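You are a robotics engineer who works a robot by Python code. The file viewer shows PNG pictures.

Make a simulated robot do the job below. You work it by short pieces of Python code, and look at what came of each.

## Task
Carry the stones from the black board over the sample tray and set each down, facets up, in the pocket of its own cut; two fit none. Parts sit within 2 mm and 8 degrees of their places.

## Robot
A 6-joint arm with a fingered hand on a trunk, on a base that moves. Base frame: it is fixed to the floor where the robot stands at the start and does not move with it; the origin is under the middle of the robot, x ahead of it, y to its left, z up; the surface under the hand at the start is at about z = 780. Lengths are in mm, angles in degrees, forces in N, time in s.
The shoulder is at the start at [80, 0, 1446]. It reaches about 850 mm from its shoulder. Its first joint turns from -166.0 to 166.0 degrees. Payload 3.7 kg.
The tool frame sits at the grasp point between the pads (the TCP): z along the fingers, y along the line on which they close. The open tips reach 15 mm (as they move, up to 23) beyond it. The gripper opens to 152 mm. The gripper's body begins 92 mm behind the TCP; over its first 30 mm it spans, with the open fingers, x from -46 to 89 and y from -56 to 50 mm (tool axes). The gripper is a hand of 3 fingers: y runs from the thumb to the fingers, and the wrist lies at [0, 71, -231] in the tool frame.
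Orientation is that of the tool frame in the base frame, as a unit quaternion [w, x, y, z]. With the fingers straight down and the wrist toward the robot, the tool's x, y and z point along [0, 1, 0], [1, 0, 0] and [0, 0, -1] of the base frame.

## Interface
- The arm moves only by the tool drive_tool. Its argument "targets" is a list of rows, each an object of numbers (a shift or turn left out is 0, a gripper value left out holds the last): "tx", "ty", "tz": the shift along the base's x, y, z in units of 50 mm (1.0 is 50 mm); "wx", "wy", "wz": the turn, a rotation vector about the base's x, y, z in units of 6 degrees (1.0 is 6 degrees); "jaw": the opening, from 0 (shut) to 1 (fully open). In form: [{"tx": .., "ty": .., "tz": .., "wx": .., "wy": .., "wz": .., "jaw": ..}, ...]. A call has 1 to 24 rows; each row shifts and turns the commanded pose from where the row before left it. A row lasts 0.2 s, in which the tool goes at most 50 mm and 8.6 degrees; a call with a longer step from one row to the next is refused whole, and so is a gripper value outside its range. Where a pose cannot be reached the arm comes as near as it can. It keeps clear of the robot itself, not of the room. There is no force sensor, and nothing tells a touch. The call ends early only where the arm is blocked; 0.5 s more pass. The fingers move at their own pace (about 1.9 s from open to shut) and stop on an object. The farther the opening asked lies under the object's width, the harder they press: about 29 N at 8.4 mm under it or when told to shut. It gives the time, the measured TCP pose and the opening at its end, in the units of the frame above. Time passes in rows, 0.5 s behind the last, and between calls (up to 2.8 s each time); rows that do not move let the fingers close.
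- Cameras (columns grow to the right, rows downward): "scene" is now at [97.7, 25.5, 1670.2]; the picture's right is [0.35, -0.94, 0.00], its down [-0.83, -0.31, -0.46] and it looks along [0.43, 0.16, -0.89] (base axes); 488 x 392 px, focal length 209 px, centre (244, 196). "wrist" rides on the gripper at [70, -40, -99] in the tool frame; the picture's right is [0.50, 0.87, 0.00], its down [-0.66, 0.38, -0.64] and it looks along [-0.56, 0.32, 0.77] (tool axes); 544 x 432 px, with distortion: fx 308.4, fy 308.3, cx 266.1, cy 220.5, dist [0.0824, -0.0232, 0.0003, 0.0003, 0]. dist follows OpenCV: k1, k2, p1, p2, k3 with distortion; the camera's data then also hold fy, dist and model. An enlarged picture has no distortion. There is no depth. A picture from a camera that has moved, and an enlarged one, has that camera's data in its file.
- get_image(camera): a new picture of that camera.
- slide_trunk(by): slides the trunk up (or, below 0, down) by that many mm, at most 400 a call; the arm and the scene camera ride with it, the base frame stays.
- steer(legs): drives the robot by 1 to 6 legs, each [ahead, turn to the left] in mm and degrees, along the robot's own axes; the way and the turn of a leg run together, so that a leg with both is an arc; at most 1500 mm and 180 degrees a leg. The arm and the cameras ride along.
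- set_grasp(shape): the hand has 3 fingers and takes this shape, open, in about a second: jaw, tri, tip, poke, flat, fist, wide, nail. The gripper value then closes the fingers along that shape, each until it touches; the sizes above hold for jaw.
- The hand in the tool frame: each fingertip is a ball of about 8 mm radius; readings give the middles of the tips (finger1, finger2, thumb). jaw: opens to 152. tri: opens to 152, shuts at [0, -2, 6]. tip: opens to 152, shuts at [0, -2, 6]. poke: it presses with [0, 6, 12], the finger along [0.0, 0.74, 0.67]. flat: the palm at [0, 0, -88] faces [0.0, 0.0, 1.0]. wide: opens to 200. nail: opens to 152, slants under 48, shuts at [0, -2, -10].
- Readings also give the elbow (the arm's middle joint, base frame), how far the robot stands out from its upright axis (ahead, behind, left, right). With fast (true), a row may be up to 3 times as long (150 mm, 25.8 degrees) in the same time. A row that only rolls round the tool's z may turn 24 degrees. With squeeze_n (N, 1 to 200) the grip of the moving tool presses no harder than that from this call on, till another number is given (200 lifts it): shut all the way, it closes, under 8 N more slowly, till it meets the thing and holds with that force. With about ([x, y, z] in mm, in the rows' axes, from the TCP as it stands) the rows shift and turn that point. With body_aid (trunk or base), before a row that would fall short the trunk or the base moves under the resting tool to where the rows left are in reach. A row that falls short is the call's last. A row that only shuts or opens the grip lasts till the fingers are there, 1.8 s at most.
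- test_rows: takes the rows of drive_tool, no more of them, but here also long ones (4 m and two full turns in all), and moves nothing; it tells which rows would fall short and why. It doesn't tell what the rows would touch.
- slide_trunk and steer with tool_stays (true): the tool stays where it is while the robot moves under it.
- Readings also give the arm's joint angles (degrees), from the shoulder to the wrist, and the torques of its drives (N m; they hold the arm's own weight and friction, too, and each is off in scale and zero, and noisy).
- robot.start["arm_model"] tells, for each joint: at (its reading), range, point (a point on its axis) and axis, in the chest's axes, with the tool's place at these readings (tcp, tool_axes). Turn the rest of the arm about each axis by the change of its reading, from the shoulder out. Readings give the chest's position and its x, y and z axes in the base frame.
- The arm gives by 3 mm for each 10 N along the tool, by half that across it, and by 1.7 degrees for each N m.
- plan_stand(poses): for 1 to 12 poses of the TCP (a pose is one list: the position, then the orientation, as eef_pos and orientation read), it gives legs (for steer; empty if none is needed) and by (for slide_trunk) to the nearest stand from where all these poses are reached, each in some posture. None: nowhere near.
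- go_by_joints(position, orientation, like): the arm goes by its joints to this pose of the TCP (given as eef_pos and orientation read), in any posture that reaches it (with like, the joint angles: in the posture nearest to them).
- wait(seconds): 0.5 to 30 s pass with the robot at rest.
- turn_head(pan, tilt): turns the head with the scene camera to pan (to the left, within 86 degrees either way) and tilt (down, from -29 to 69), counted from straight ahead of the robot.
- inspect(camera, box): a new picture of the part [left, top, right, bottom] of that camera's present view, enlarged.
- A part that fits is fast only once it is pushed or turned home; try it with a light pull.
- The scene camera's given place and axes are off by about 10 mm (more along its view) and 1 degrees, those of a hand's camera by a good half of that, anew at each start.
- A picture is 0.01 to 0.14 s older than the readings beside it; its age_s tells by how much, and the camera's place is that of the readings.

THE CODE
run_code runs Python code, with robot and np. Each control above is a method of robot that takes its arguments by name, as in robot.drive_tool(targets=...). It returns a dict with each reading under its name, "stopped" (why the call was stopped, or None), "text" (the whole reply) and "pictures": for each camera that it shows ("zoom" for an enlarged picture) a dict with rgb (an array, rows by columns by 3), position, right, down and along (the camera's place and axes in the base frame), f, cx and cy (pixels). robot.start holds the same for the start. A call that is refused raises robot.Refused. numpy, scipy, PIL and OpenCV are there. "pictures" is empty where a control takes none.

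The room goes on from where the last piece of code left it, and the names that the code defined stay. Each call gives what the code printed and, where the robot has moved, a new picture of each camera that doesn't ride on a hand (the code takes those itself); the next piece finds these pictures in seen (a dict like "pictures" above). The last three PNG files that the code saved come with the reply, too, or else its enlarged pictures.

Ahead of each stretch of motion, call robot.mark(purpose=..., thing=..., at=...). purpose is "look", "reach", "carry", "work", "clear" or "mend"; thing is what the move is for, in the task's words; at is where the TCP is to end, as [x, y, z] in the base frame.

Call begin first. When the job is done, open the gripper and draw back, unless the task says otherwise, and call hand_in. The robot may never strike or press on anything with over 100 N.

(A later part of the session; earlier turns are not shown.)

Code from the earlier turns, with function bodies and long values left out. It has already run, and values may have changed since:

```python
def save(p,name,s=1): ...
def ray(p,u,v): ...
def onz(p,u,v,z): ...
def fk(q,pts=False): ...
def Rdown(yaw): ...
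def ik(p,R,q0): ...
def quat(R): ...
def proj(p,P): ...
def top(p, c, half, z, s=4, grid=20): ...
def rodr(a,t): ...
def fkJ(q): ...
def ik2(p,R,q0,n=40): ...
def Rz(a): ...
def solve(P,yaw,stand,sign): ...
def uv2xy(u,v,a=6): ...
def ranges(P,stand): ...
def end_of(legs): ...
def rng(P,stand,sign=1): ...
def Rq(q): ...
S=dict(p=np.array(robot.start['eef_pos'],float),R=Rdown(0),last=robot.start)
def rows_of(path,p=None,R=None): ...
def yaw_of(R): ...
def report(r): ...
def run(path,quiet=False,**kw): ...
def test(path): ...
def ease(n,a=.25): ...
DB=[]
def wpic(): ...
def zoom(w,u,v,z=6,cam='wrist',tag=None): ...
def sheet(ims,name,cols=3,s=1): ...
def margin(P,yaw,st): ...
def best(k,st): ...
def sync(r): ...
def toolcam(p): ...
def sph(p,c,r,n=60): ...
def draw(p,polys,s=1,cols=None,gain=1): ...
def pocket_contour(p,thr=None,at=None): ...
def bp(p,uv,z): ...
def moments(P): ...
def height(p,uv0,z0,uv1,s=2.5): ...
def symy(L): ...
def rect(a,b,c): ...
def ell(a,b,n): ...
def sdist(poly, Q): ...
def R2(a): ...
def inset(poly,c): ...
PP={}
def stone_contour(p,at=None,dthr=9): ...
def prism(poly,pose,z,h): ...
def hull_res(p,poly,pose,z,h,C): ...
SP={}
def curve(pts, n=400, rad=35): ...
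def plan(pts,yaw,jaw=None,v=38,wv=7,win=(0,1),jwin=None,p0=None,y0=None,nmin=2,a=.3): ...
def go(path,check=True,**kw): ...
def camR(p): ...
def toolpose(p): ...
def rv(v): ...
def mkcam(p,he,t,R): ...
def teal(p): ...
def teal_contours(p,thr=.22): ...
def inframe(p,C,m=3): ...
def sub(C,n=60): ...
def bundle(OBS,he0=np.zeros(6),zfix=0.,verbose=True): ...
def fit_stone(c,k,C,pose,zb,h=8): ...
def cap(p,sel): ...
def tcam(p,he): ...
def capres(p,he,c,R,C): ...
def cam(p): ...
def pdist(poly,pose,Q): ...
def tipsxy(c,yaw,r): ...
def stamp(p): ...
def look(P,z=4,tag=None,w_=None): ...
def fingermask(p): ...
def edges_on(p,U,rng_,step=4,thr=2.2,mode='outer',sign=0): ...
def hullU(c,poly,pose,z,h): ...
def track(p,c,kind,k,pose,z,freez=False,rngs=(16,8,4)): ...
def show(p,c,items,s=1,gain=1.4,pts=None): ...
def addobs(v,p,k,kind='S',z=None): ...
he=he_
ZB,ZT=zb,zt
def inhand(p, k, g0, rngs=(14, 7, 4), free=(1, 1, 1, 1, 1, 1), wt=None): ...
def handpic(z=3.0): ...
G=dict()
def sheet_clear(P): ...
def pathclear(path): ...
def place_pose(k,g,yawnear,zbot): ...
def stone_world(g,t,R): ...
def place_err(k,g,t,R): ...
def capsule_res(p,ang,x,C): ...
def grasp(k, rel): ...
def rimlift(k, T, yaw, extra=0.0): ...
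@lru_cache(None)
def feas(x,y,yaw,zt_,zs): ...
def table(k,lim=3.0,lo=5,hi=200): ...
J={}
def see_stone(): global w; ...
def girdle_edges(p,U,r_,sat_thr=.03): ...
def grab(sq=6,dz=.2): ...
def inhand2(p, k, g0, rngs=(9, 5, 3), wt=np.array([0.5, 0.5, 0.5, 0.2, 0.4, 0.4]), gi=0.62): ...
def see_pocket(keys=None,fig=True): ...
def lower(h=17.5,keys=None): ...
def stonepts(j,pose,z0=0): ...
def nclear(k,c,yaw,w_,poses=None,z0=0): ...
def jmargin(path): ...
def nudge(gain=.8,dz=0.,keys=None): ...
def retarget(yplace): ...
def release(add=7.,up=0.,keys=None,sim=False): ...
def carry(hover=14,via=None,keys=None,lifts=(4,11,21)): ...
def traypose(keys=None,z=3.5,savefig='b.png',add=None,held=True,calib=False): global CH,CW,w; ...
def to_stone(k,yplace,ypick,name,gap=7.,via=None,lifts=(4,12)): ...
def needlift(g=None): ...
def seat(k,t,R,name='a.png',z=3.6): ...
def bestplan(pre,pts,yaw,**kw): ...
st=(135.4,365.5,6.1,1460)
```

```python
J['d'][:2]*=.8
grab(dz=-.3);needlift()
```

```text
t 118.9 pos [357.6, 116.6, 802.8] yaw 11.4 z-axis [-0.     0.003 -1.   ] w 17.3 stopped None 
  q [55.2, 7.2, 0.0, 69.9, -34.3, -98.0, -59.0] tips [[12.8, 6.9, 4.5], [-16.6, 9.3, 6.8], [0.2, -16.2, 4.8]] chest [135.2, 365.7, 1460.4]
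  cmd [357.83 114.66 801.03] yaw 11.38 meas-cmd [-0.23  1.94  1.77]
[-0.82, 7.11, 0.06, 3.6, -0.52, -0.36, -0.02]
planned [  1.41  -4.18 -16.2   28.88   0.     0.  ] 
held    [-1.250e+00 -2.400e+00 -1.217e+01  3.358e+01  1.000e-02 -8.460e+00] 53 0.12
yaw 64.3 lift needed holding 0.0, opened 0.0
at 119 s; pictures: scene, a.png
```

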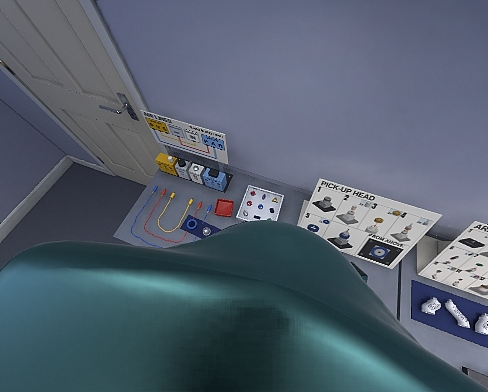

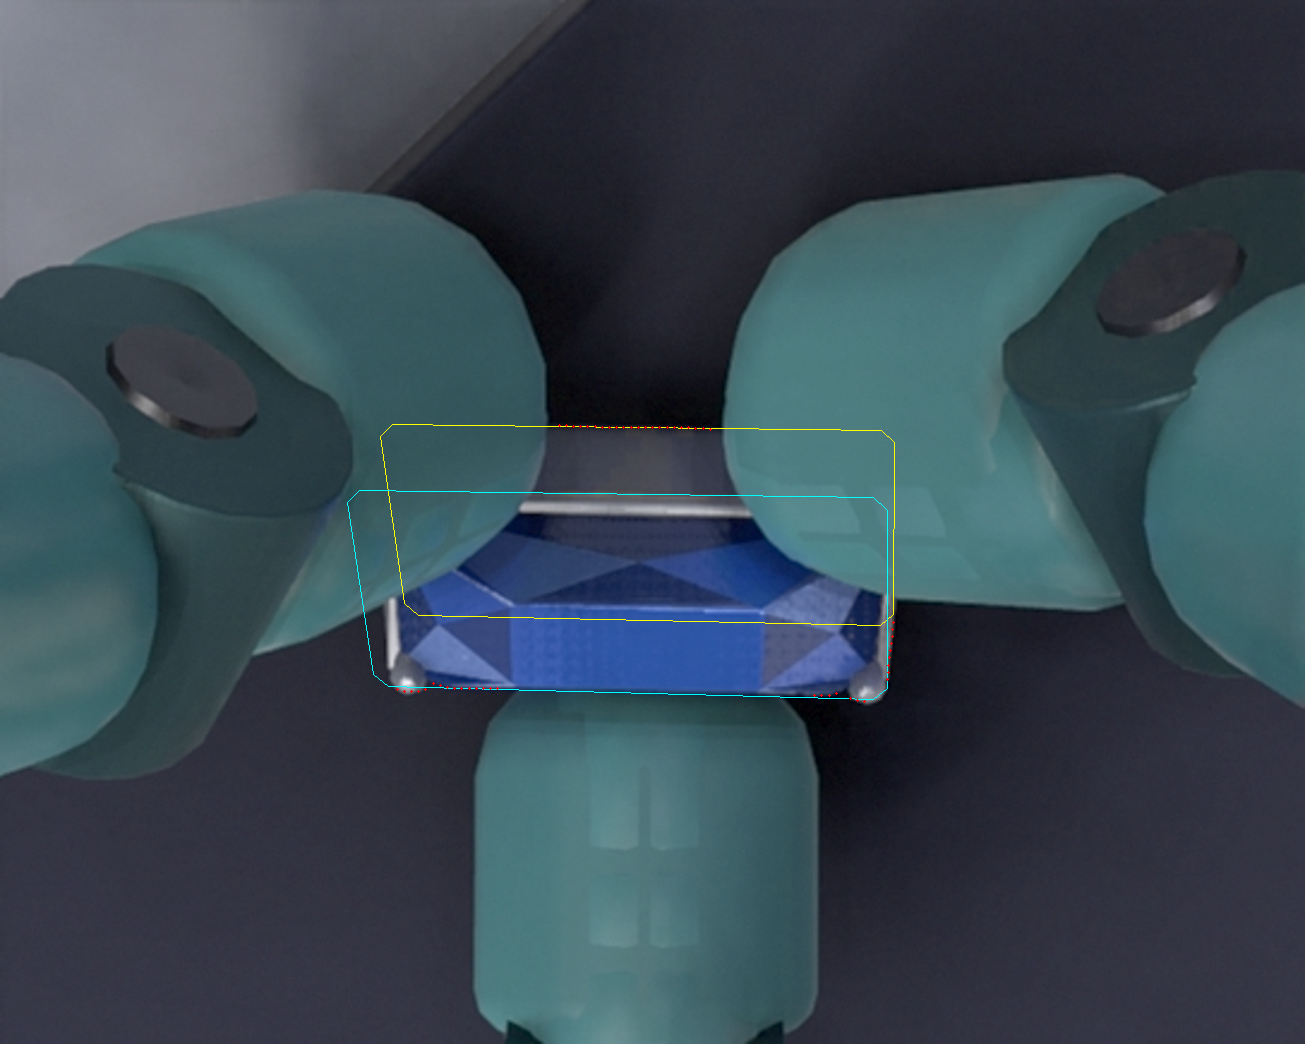

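```python
p=J['p0'];print(toolpose(p)[0])
ph=[q for q in DB if q['tag']=='bag'][-1];xh=J['x'];ch=cam(ph)
# features of the baguette from the unobstructed picture: prong highlights and table corners (heights from symmetry)
def local(uv,h): P=onz(ch,uv[0]/2,uv[1]/2,xh[3]+h);return np.r_[(P[:2]-xh[:2])@R2(xh[2]),h]
for h in(8.5,9,9.5,10): print(h,[local(uv,h).round(2).tolist() for uv in[(357,368),(714,376),(362,485),(704,493)]])
for h in(11,11.5,12,12.5): print(h,[local(uv,h).round(2).tolist() for uv in[(443,417),(630,421),(442,481),(627,486)]])
draw(ph,[],4,gain=1.5).crop((640,540,1540,1040)).save('a.png');draw(p,[],4,gain=1.5).crop((600,660,1560,1220)).save('b.png')
g0=np.r_[1.41,-4.18,-16.8,28.88,0,0]
g,n,e,im=inhand(p,'bag',g0,rngs=(10,5,3),wt=np.array([.02,.02,20,.02,20,20]));print(g.round(2),n,e);im.save('c.png')
```

```text
[357.72709719 115.75969204 802.01994035]
8.5 [[-13.84, 4.23, 8.5], [13.43, 4.35, 8.5], [-13.84, -6.11, 8.5], [13.52, -6.06, 8.5]]
9 [[-13.79, 4.49, 9.0], [13.37, 4.61, 9.0], [-13.79, -5.8, 9.0], [13.46, -5.75, 9.0]]
9.5 [[-13.74, 4.76, 9.5], [13.32, 4.88, 9.5], [-13.74, -5.5, 9.5], [13.4, -5.45, 9.5]]
10 [[-13.69, 5.03, 10.0], [13.26, 5.14, 10.0], [-13.69, -5.19, 10.0], [13.35, -5.14, 10.0]]
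11 [[-7.21, 1.61, 11.0], [7.06, 1.69, 11.0], [-7.33, -4.03, 11.0], [7.15, -4.06, 11.0]]
11.5 [[-7.18, 1.9, 11.5], [7.03, 1.97, 11.5], [-7.31, -3.73, 11.5], [7.11, -3.76, 11.5]]
12 [[-7.16, 2.18, 12.0], [6.99, 2.25, 12.0], [-7.28, -3.42, 12.0], [7.08, -3.45, 12.0]]
12.5 [[-7.13, 2.46, 12.5], [6.96, 2.53, 12.5], [-7.26, -3.12, 12.5], [7.05, -3.15, 12.5]]
[  1.3   -4.59 -16.79  28.99  -0.    -0.  ] 58 0.26483671917310403
at 119 s; pictures: a.png, b.png, c.png
```

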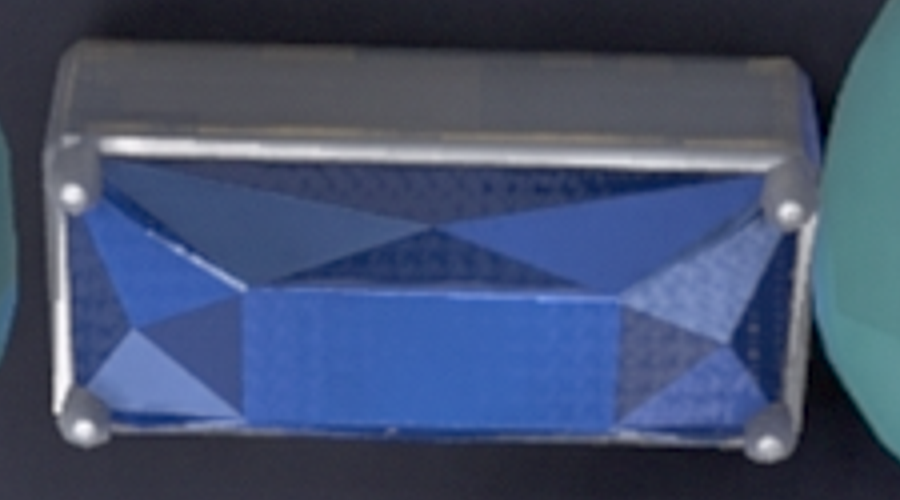

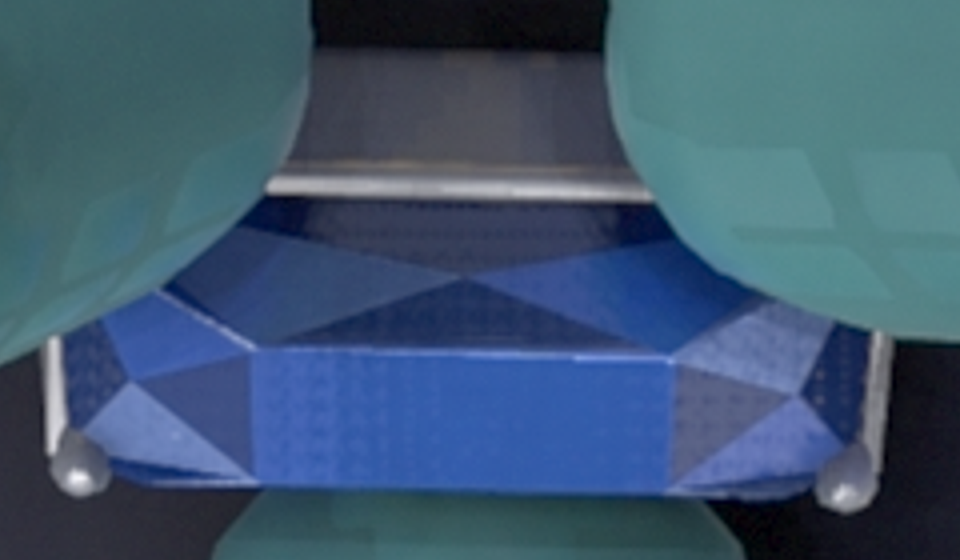

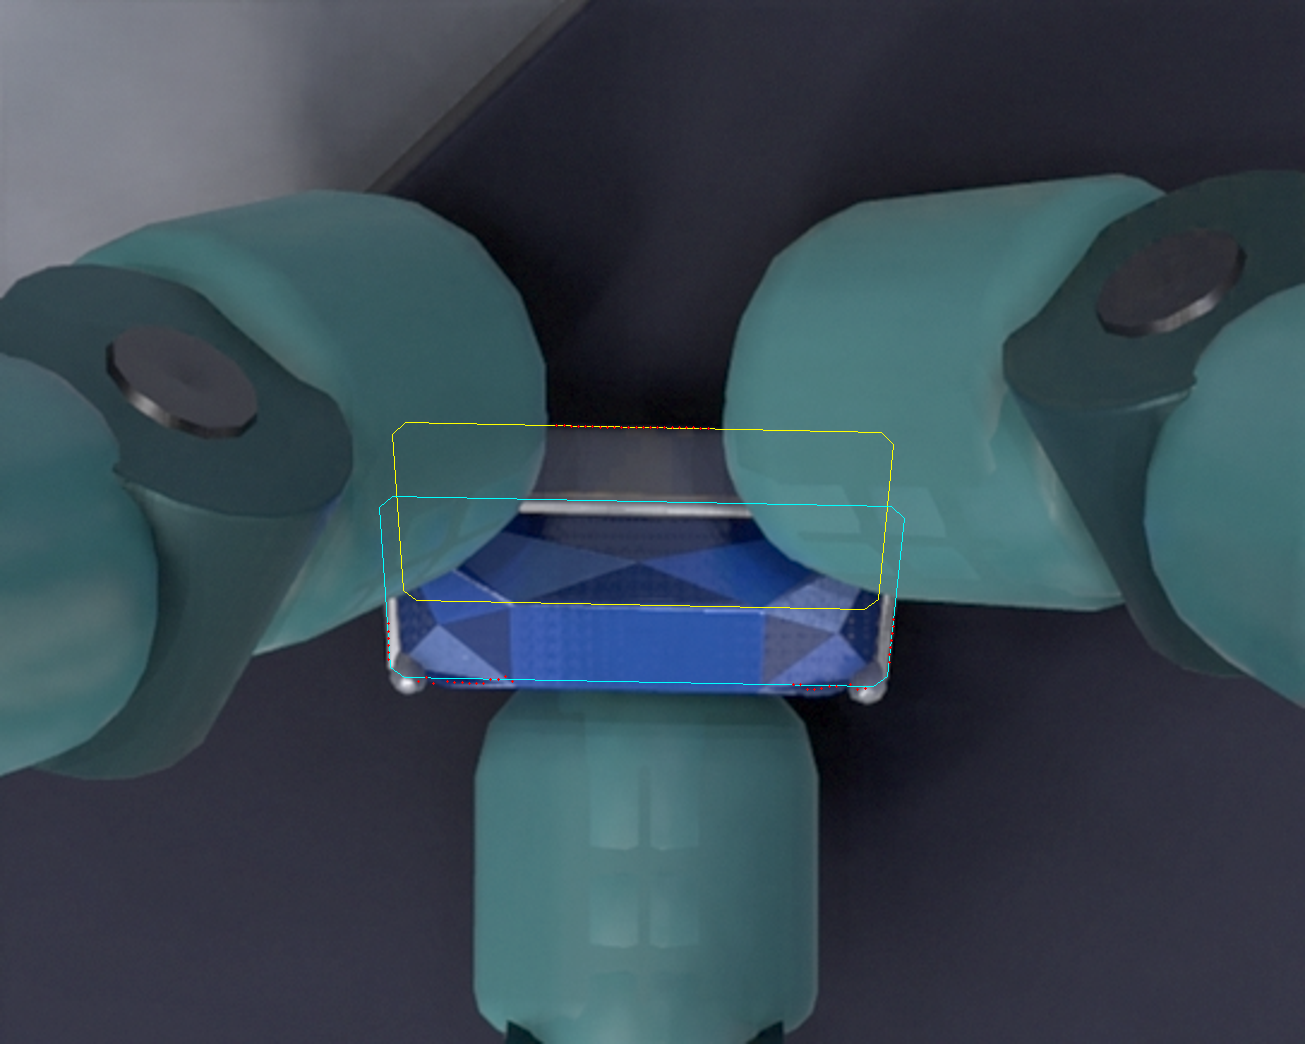

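```python
k='bag';G[k]=g;needlift();robot.mark(purpose='carry',thing=J['name'],at=[557.,493.,812.])
p0=S['p'].copy();r=go([(p0+[0,0,z],S['R'],None) for z in(4,10,16)],check=False)
p=handpic();g,n,e,im=inhand(p,k,G[k],rngs=(10,5,3),wt=np.array([2,2,.5,.02,1,1]));print(G[k].round(2),'\n',g.round(2),n,e);im.save('a.png')
```

```text
yaw 68.9 lift needed holding 0.0, opened 0.0
t 119.9 pos [357.3, 116.1, 816.8] yaw 11.4 z-axis [-0.     0.003 -1.   ] w 16.9 stopped None 
  q [55.2, 6.1, 0.0, 74.6, -34.7, -101.1, -61.1] tips [[12.8, 6.9, 4.5], [-16.6, 9.3, 6.8], [0.2, -16.2, 4.8]] chest [135.3, 365.6, 1460.3]
  cmd [357.83 114.66 817.03] yaw 11.38 meas-cmd [-0.53  1.44 -0.23]
[  1.3   -4.59 -16.79  28.99  -0.    -0.  ] 
 [ -0.46  -2.5  -12.8   29.01  -0.08   0.14] 60 0.2065216268887724
at 120 s; pictures: scene, a.png
```

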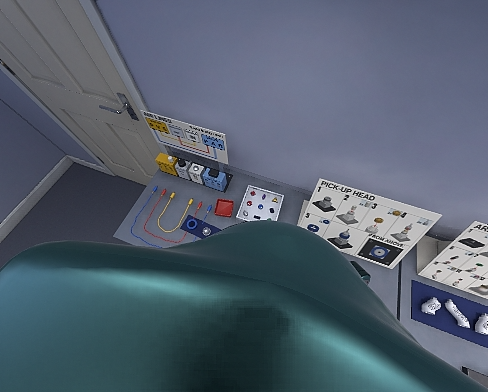

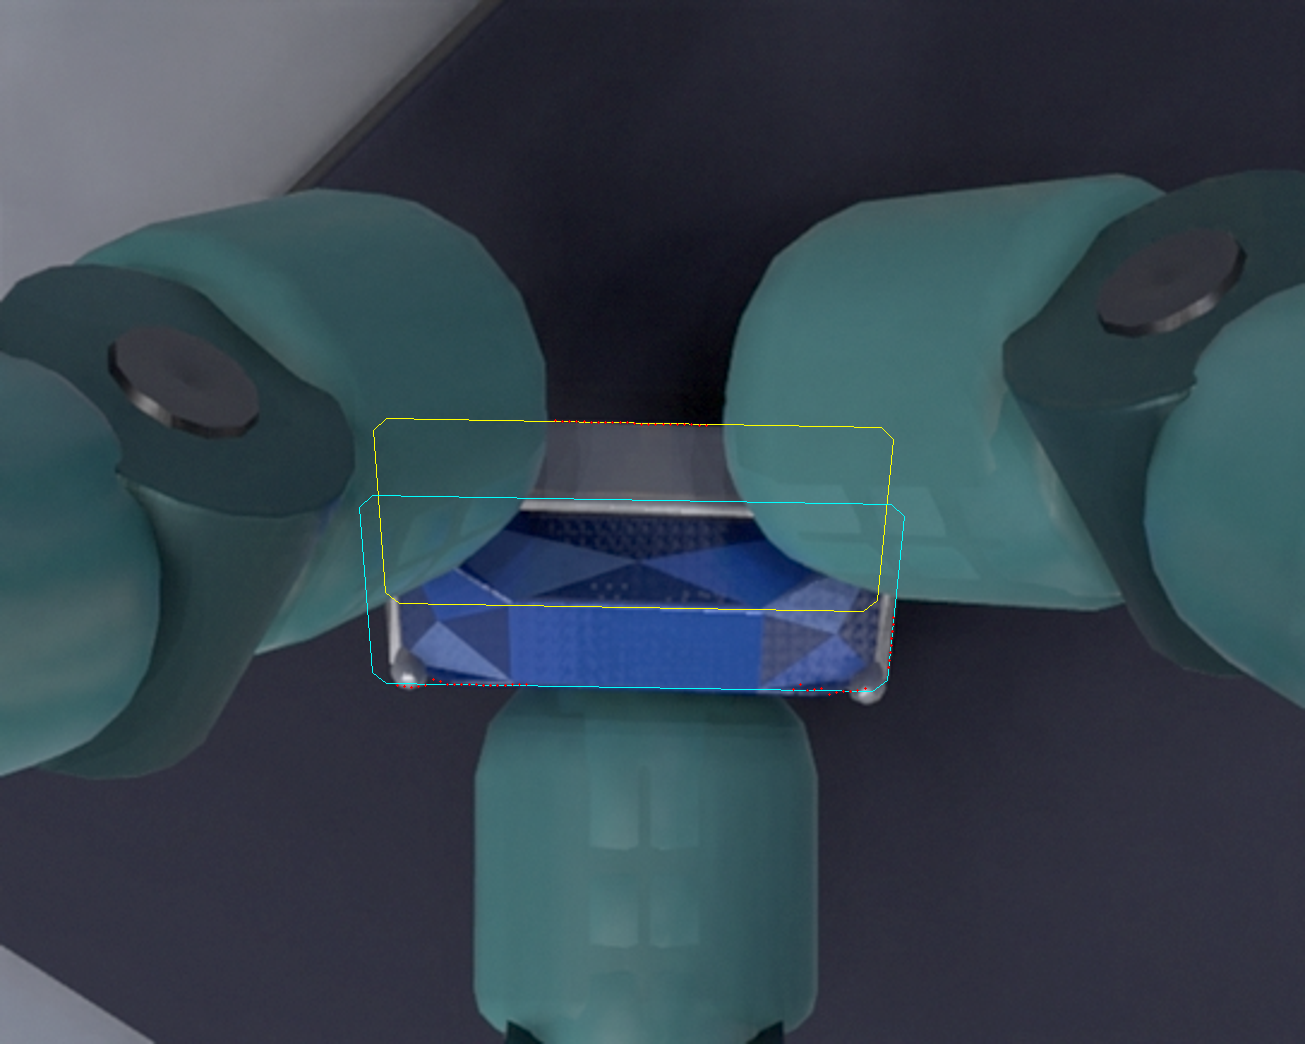

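```python
G[k][2]=-17.0;J['p0']=p
inhand2.__defaults__=((9,5,3),np.array([3,3,3,.2,1.,1.]),.62)
OFF=np.array([.3,1.8,.5])
carry(via=[(362,124,840),(470,330,840)],lifts=(6,))
```

```text
rows 18 joint margin 4 (0.05, 0.7) bump 0 sheet 70 wall 111
yaw 68.9
t 124.0 pos [554.6, 493.7, 827.2] yaw 68.4 z-axis [-0.001  0.006 -1.   ] w 18.3 stopped None 
  q [-20.5, 22.8, 0.0, 52.4, -26.2, -105.3, -42.2] tips [[11.9, 7.8, 5.7], [-15.1, 8.5, 7.1], [0.2, -15.5, 5.4]] chest [135.4, 365.7, 1460.4]
  cmd [555.49 491.1  825.52] yaw 68.89 meas-cmd [-0.89  2.6   1.68]
tray fit [ 1.04 -0.69  0.21 -0.06  0.07  0.04 -0.   -0.02] {'oval': 57, 'emer': 94, 'tri': 10, 'bag': 25, 'round': 0, 'marq': 0, 'pear': 34, 'hex': 36, 'sq': 19} res 0.09
change in grip [-0.11 -0.01  0.34  0.45  0.94  0.41] (22, 60) (22, 52)
stone-pocket: dx -0.02 dy 0.05, bottom over surface 15.17, turn needed 0.31 tilt [-0.07  0.28]
stone-pocket: dx -0.05 dy -0.05, bottom over surface 15.51, turn needed -0.15 tilt [-0.07  0.28]
tcp over surface 32.18
at 124 s; pictures: scene, b.png, a.png, c.png
```

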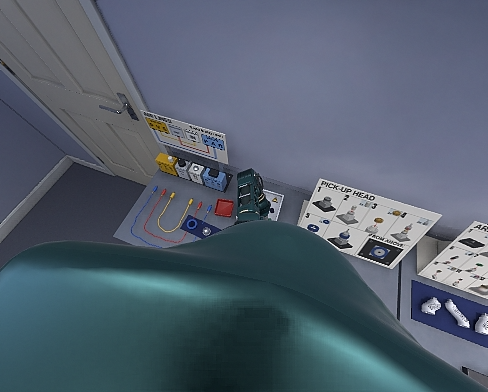

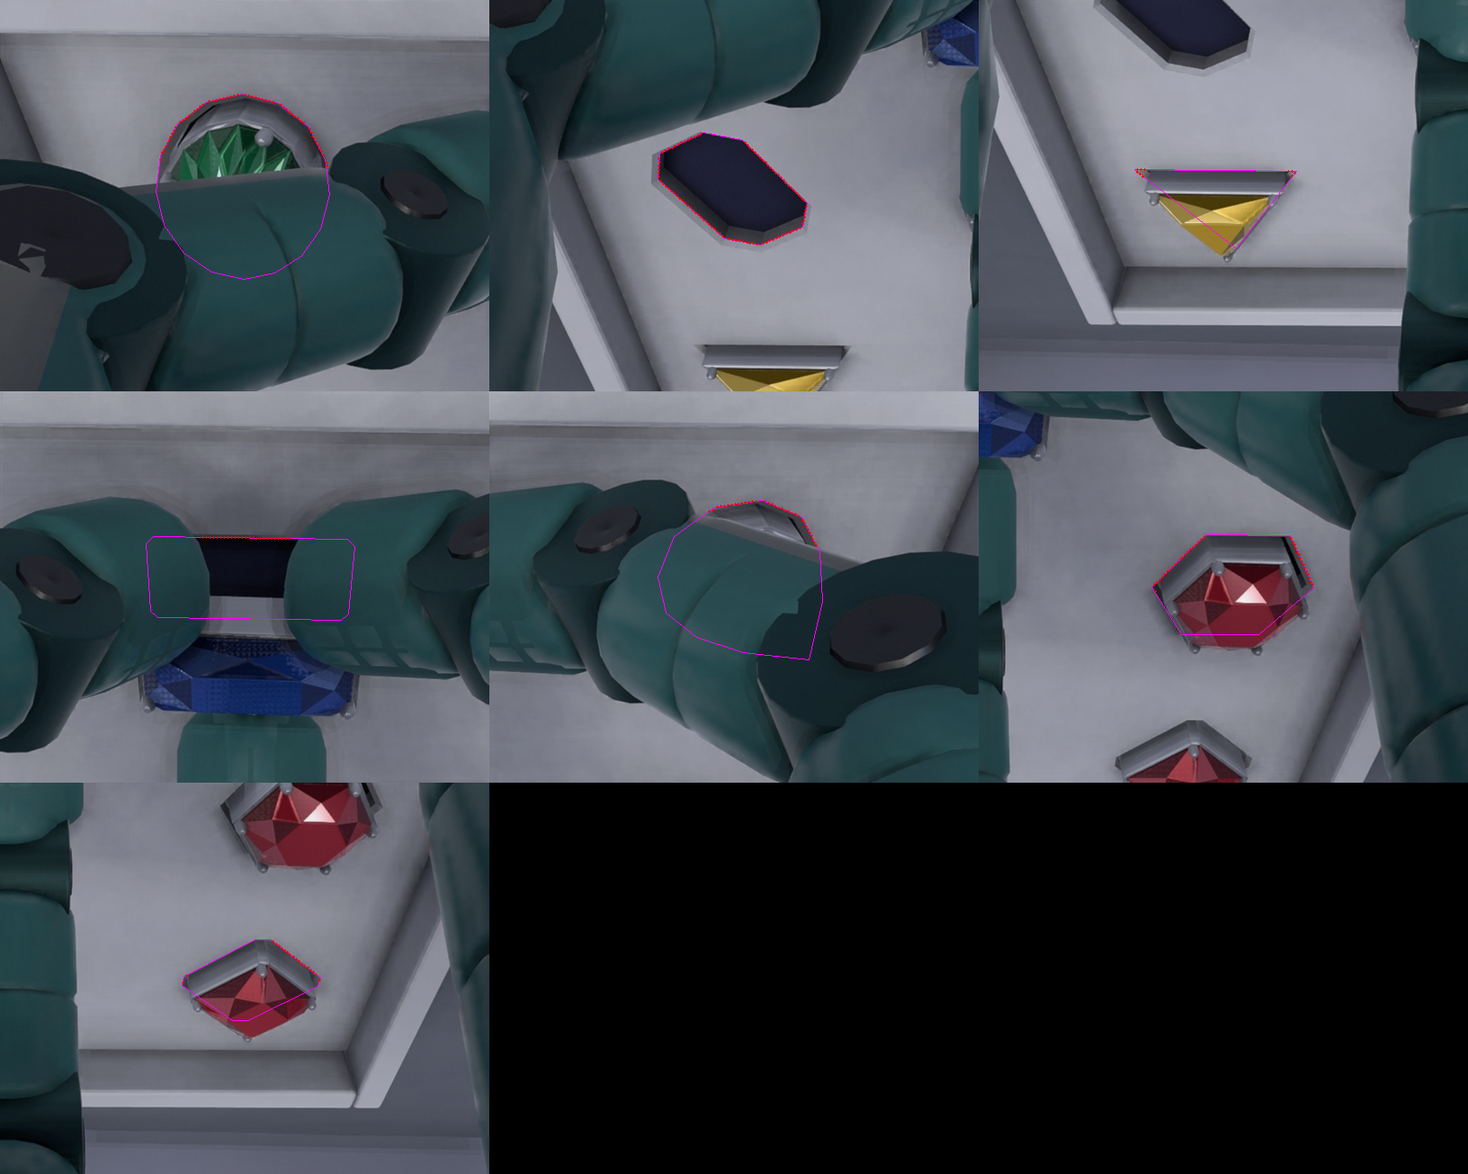

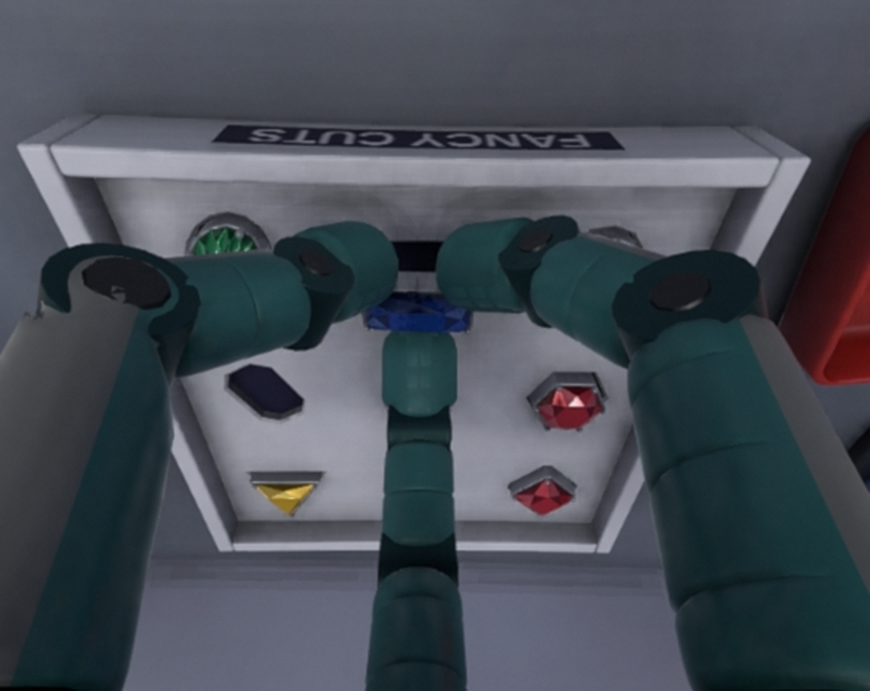

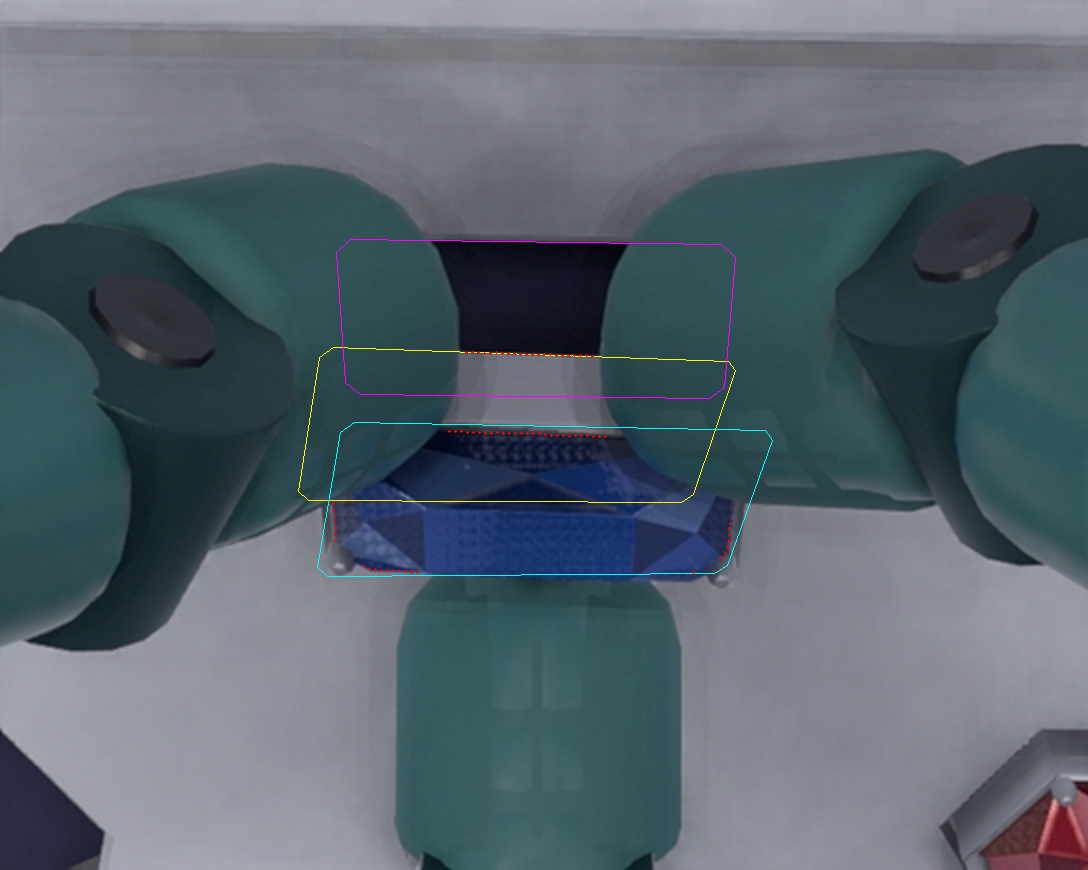

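```python
J['e']=(np.array([-.1,-.15]),J['e'][1],.2);J['g']=G['bag']
lower(17.6)
p=handpic();c=mkcam(p,he,J['t'],J['R']);P,a=stone_world(G['bag'],J['t'],J['R'])
show(p,c,[('S','bag',np.r_[P[:2],a],P[2]),('P','bag',PP['bag'],ZT)],2.4).save('c.png')
```

```text
t 125.2 pos [555.0, 492.0, 812.3] yaw 68.4 z-axis [ 0.001  0.006 -1.   ] w 18.4 stopped None 
  q [-20.4, 24.6, 0.0, 45.9, -25.8, -100.9, -40.1] tips [[11.9, 7.8, 5.7], [-13.9, 8.8, 5.8], [0.2, -15.5, 5.4]] chest [135.5, 365.4, 1460.1]
  cmd [555.39 490.95 810.94] yaw 69.09 meas-cmd [-0.39  1.05  1.36]
[-0.9, 9.17, 0.11, 2.89, -0.31, -0.42, -0.05]
tray fit [ 0.91 -0.29  0.6  -0.07  0.02  0.07 -0.02  0.03] {'oval': 40, 'emer': 72, 'tri': 9, 'bag': 19, 'round': 14, 'marq': 0, 'pear': 0, 'hex': 19, 'sq': 21} res 0.06
change in grip [-0.25  0.23  0.68  0.01  0.66  0.28] (22, 60) (22, 53)
stone-pocket: dx 0.33 dy -0.71, bottom over surface 0.50, turn needed 0.31 tilt [0.08 0.28]
stone-pocket: dx 0.03 dy -0.86, bottom over surface 1.18, turn needed 0.30 tilt [0.08 0.28]
tcp over surface 17.49
at 125 s; pictures: scene, c.png
```

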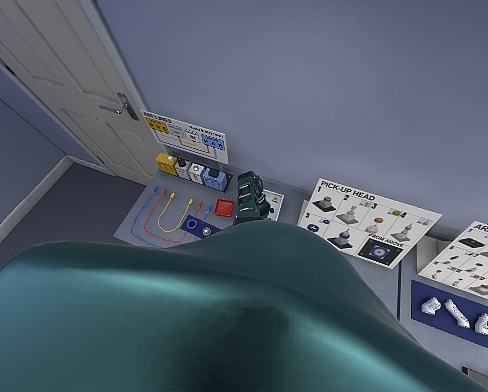

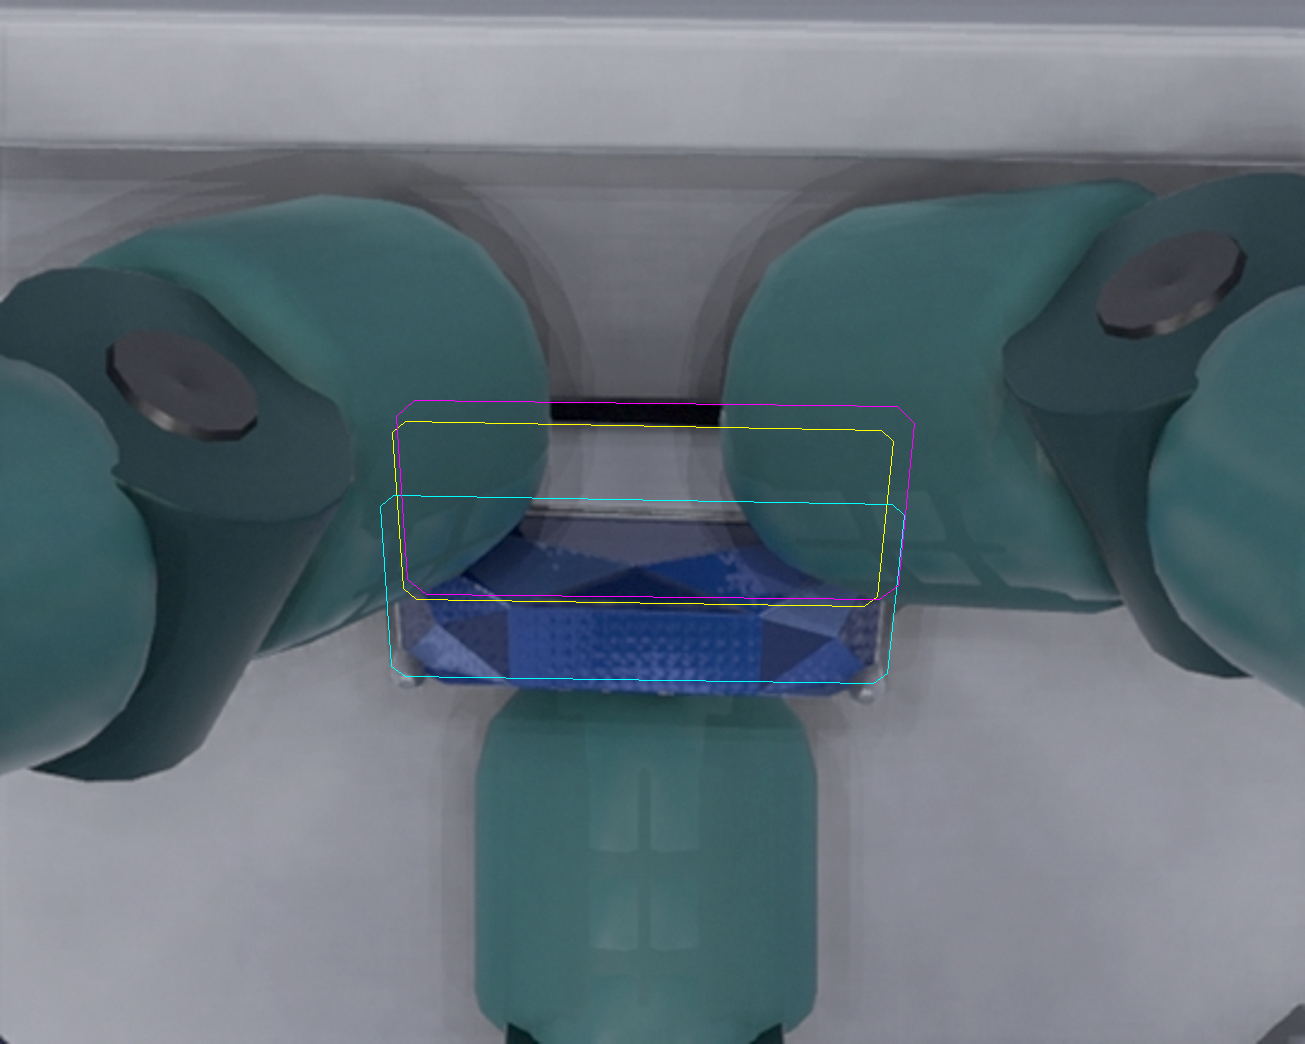

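```python
J['e']=(np.array([-.25,.5]),0,0.);J['g']=G['bag']
nudge(1.)
p=handpic();c=mkcam(p,he,J['t'],J['R']);P,a=stone_world(G['bag'],J['t'],J['R'])
show(p,c,[('S','bag',np.r_[P[:2],a],P[2]),('P','bag',PP['bag'],ZT)],2.4).save('c.png')
```

```text
t 125.8 pos [555.0, 492.4, 812.2] yaw 68.8 z-axis [ 0.005  0.003 -1.   ] w 18.2 stopped None 
  q [-20.6, 24.5, 0.0, 46.0, -25.9, -100.9, -40.1] tips [[11.9, 7.8, 5.7], [-13.9, 8.8, 5.8], [0.2, -15.5, 5.4]] chest [135.7, 365.2, 1460.1]
  cmd [555.14 491.45 810.94] yaw 69.09 meas-cmd [-0.14  0.95  1.26]
[-1.33, 9.21, 0.09, 2.63, -0.13, -0.14, -0.18]
tray fit [ 0.33 -0.85 -0.24  0.06  0.07 -0.16 -0.01  0.06] {'oval': 43, 'emer': 72, 'tri': 13, 'bag': 17, 'round': 16, 'marq': 0, 'pear': 0, 'hex': 19, 'sq': 21} res 0.1
change in grip [-0.2   0.33  0.92 -0.65  0.54  1.43] (22, 60) (19, 61)
stone-pocket: dx 0.33 dy -0.38, bottom over surface 0.36, turn needed 0.20 tilt [0.19 0.24]
stone-pocket: dx -0.05 dy -0.46, bottom over surface 1.27, turn needed 0.86 tilt [0.19 0.24]
tcp over surface 17.34
at 126 s; pictures: scene, c.png
```

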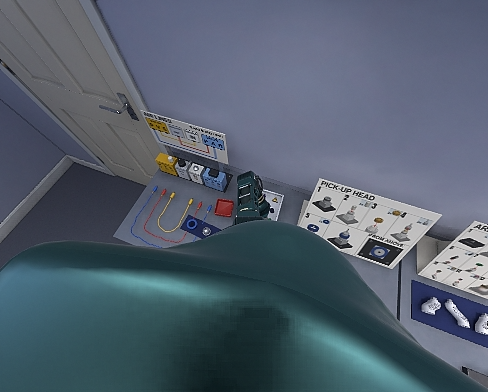

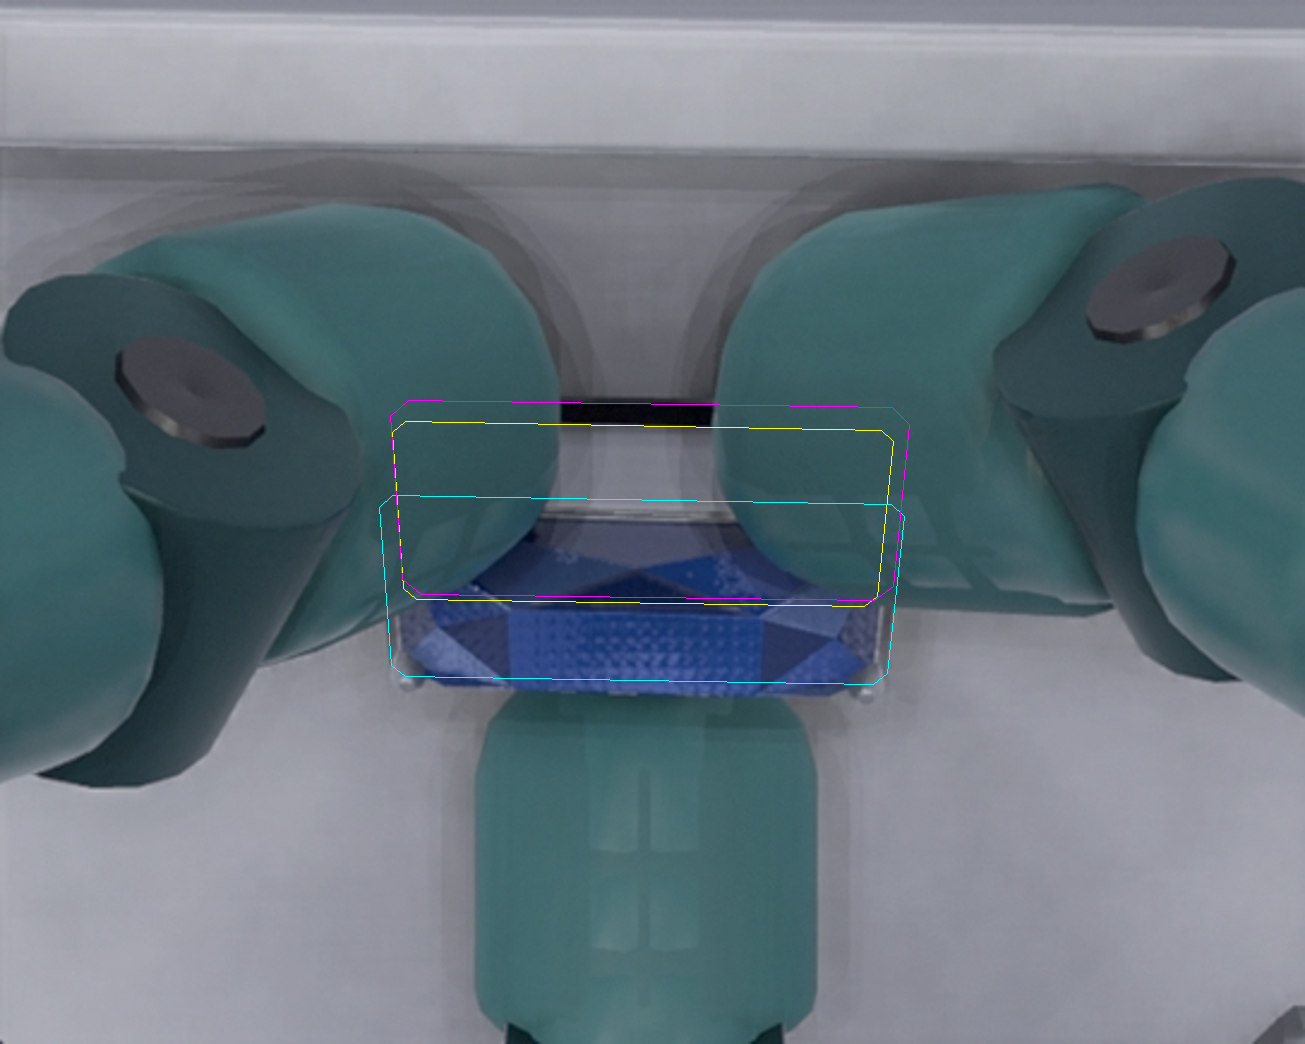

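```python
release(9.5,1.5)
```

```text
t 127.3 pos [554.8, 492.4, 812.6] yaw 68.9 z-axis [-0.001  0.004 -1.   ] w 28.5 stopped None 
  q [-20.5, 24.3, 0.0, 46.5, -26.0, -101.1, -40.5] tips [[19.8, 11.8, 4.4], [-20.0, 12.0, 5.8], [-0.3, -23.2, 6.5]] chest [136.0, 365.6, 1460.0]
  cmd [555.14 491.45 812.44] yaw 69.09 meas-cmd [-0.34  0.95  0.16]
[-0.74, 10.69, 0.08, 2.83, -0.41, -0.4, 0.03]
tray fit [ 0.49 -0.03  0.47 -0.05 -0.02  0.05 -0.    0.  ] {'oval': 16, 'emer': 72, 'tri': 13, 'bag': 51, 'round': 10, 'marq': 0, 'pear': 2, 'hex': 19, 'sq': 21} res 0.06
tcp over surface 17.93
at 127 s; pictures: scene, a.png
```

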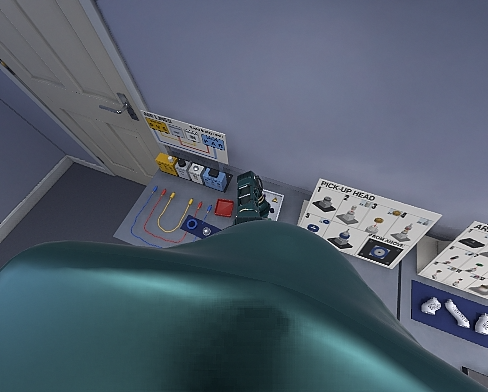

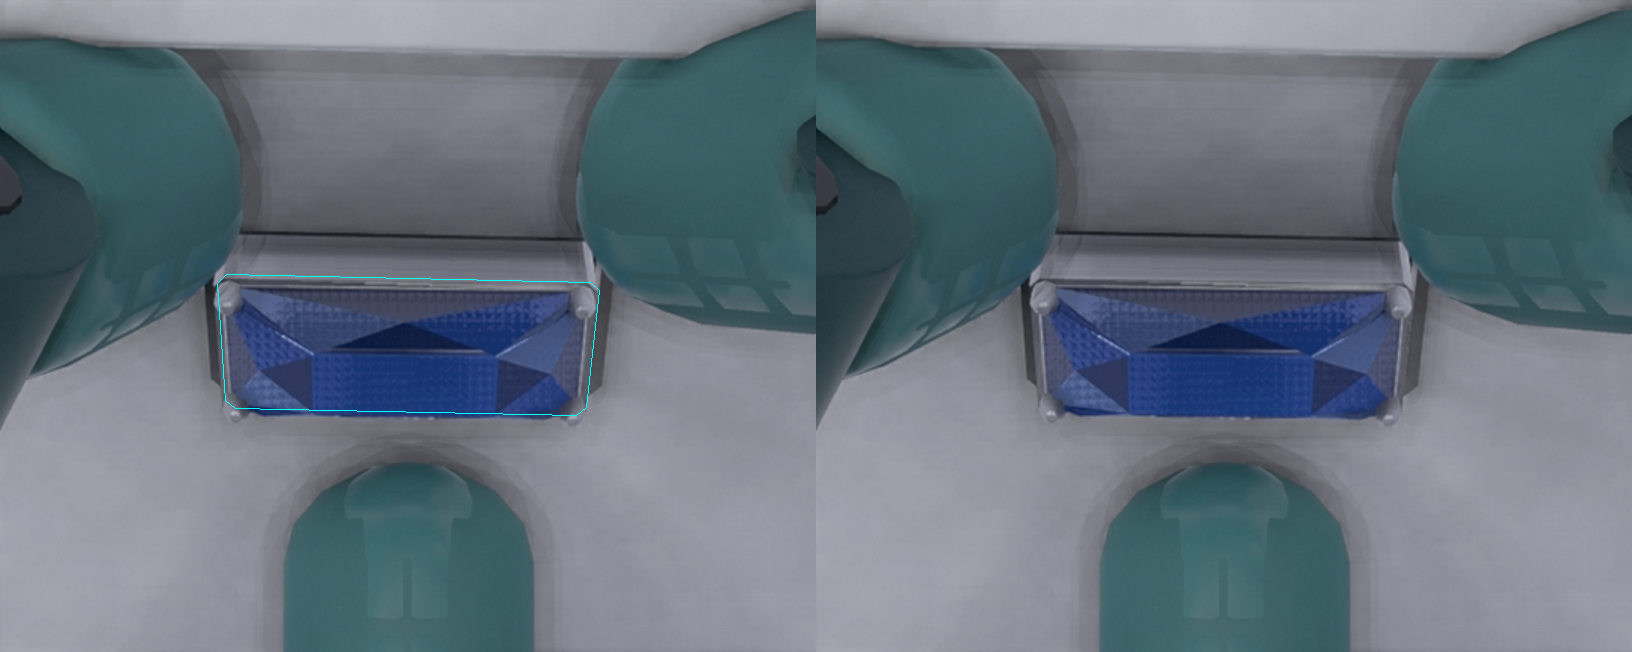

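```python
L=S['last'];print(L['chest position'],L['joint angles'],L['elbow'] if 'elbow' in L else L.keys())
ch=np.array(L['chest position']);h=np.degrees(np.arctan2(L['chest axes'][0][1],L['chest axes'][0][0]));print(ch,h)
for back in (0,40,60,80):
    st=(ch[0]-back*np.cos(np.radians(h)),ch[1]-back*np.sin(np.radians(h)),h,ch[2])
    for nm,P,y in [('pick',(375,254,801),124),('hov',(375,254,824),124),('via',(388,268,846),124),('mid',(520,370,848),130),('place',(622,446,812),135)]:
        q,e=solve(P,y,st,1);print(back,nm,np.round(q,1),round(e,2))
```

```text
[136.0, 365.6, 1460.0] [-20.5, 24.3, 0.0, 46.5, -26.0, -101.1, -40.5] [369.9, 450.4, 1164.5]
[ 136.   365.6 1460. ] 6.102278004562619
0 pick [  33.2  -24.3    0.    98.9  -27.7  -41.8 -135.7] 0.0
0 hov [  33.2  -25.6    0.   105.   -25.5  -46.  -138.7] 0.0
0 via [  25.7  -25.6    0.   110.   -28.2  -53.8 -133. ] 0.0
0 mid [  -4.8   -5.4    0.    94.7  -36.4  -71.2 -112.6] 0.02
0 place [ -12.8   16.9    0.    58.2  -40.8  -61.9 -100.5] 0.03
40 pick [  25.8  -18.8    0.    95.6  -31.3  -47.2 -128.2] 0.02
40 hov [  25.8  -20.     0.   101.7  -29.2  -51.4 -131.4] 0.05
40 via [  20.1  -19.5    0.   106.2  -30.2  -58.6 -128.5] 0.04
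40 mid [  -4.2    1.3    0.    87.3  -36.4  -70.4 -112.8] 0.0
40 place [-11.6  26.8   0.   41.7 -43.4 -56.2 -96.3] 0.12
60 pick [  23.1  -15.9    0.    93.5  -32.3  -49.2 -125.8] 0.0
60 hov [  23.1  -17.1    0.    99.6  -30.2  -53.4 -129.1] 0.01
60 via [  18.1  -16.4    0.   104.   -30.9  -60.3 -127. ] 0.0
60 mid [  -3.9    4.8    0.    83.2  -36.4  -69.6 -112.5] 0.0
60 place [-11.   34.7   0.   26.6 -47.2 -50.8 -90.3] 0.07
80 pick [  21.   -13.     0.    91.1  -33.   -50.9 -123.9] 0.0
80 hov [  21.   -14.1    0.    97.3  -31.   -55.1 -127.2] 0.0
80 via [  16.5  -13.3    0.   101.5  -31.4  -61.7 -125.8] 0.0
80 mid [  -3.7    8.3    0.    78.6  -36.6  -68.7 -112.1] 0.1
80 place [-10.5  37.2   0.   23.4 -45.5 -49.3 -91.8] 15.12
at 127 s; pictures: none, as the robot has not moved
```

```python
robot.mark(purpose='clear',thing='baguette stone',at=[555.,493.,848.])
p0=S['p'].copy()
r=go([(p0+[0,0,z],S['R'],None) for z in (4,12,24,35)])
robot.mark(purpose='reach',thing='emerald-cut stone',at=[375.,254.,801.])
r=robot.steer(legs=[[-52,0]]);print(r['text'][:900])
sync(r);y=yaw_of(S['R']);S['yaw']=y;S['R']=Rdown(y);S['p']=S['p']-OFF;print(S['p'],y)
J['k']=None
```

```text
t 128.6 pos [555.2, 491.3, 847.5] yaw 69.0 z-axis [-0.001  0.004 -1.   ] w 26.9 stopped None 
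  q [-20.5, 20.8, 0.0, 60.4, -27.4, -110.5, -45.4] tips [[18.5, 11.5, 6.1], [-18.9, 10.6, 5.9], [-0.3, -23.2, 6.5]] chest [135.9, 365.6, 1460.0]
  cmd [555.14 491.45 847.44] yaw 69.09 meas-cmd [ 0.06 -0.15  0.06]
t: 130.1
eef_pos: [499.8, 485.7, 848.0]
orientation: [0.0, 0.183, 0.983, 0.002]
grip_width: 26.9
shape: jaw
fingertips: [[18.5, 11.5, 6.1], [-18.9, 10.6, 5.9], [-0.3, -23.2, 6.5]]
joint angles: [-20.5, 20.9, 0.0, 60.3, -27.4, -110.4, -45.3]
joint torques: [-0.75, 9.91, 0.06, 3.6, -0.47, -0.37, 0.04]
elbow: [302.8, 434.4, 1154.3]
trunk travel left (down, up): [-820.0, 20.0]
robot x, y, heading: [85.3, 359.2, 5.6]
stands out: [516.0, 268.0, 304.0, 304.0]
chest position: [80.8, 359.5, 1458.9]
chest axes: [[0.9945, 0.1047, 0.002], [-0.1047, 0.9945, 0.0], [-0.002, -0.0002, 1.0]]
head pan, tilt: [20.7, 62.5]
[499.5 483.9 847.5] 68.9084487818734
at 130 s; pictures: scene
```

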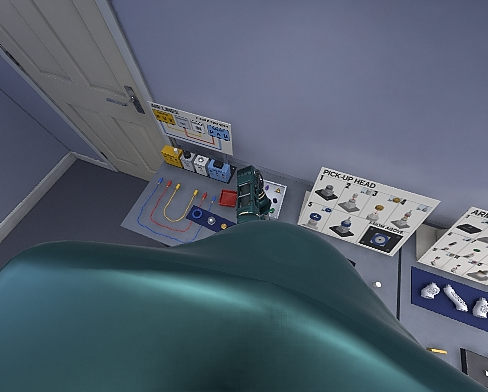

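```python
to_stone('emer',135,124,'emerald-cut stone',gap=8,via=[(470,375,848),(388,268,846)],lifts=())
```

```text
pick yaw 123.9 centre [374.5 254.2] opening 33.8 neighbours {'pent': 22.8}
rows 13 joint margin 4 (0.08, 0.88) bump 0 sheet 110 wall 170
t 133.7 pos [377.6, 254.3, 824.6] yaw 124.0 z-axis [-0.004  0.005 -1.   ] w 32.4 stopped None 
  q [23.7, -17.8, 0.0, 100.4, -29.5, -53.4, -130.0] tips [[21.6, 13.4, 5.6], [-21.0, 12.0, 5.9], [-0.8, -26.0, 5.8]] chest [83.1, 360.7, 1459.8]
  cmd [374.24 252.35 823.5 ] yaw 123.85 meas-cmd [3.36 1.95 1.1 ]
stone [378.31 252.58  26.71 785.62] moved [1.5 0.9 0. ] 113 0.11 step [ -0.92   0.04 -22.89] turn -0.13
at 134 s; pictures: scene, a.png, b.png
```

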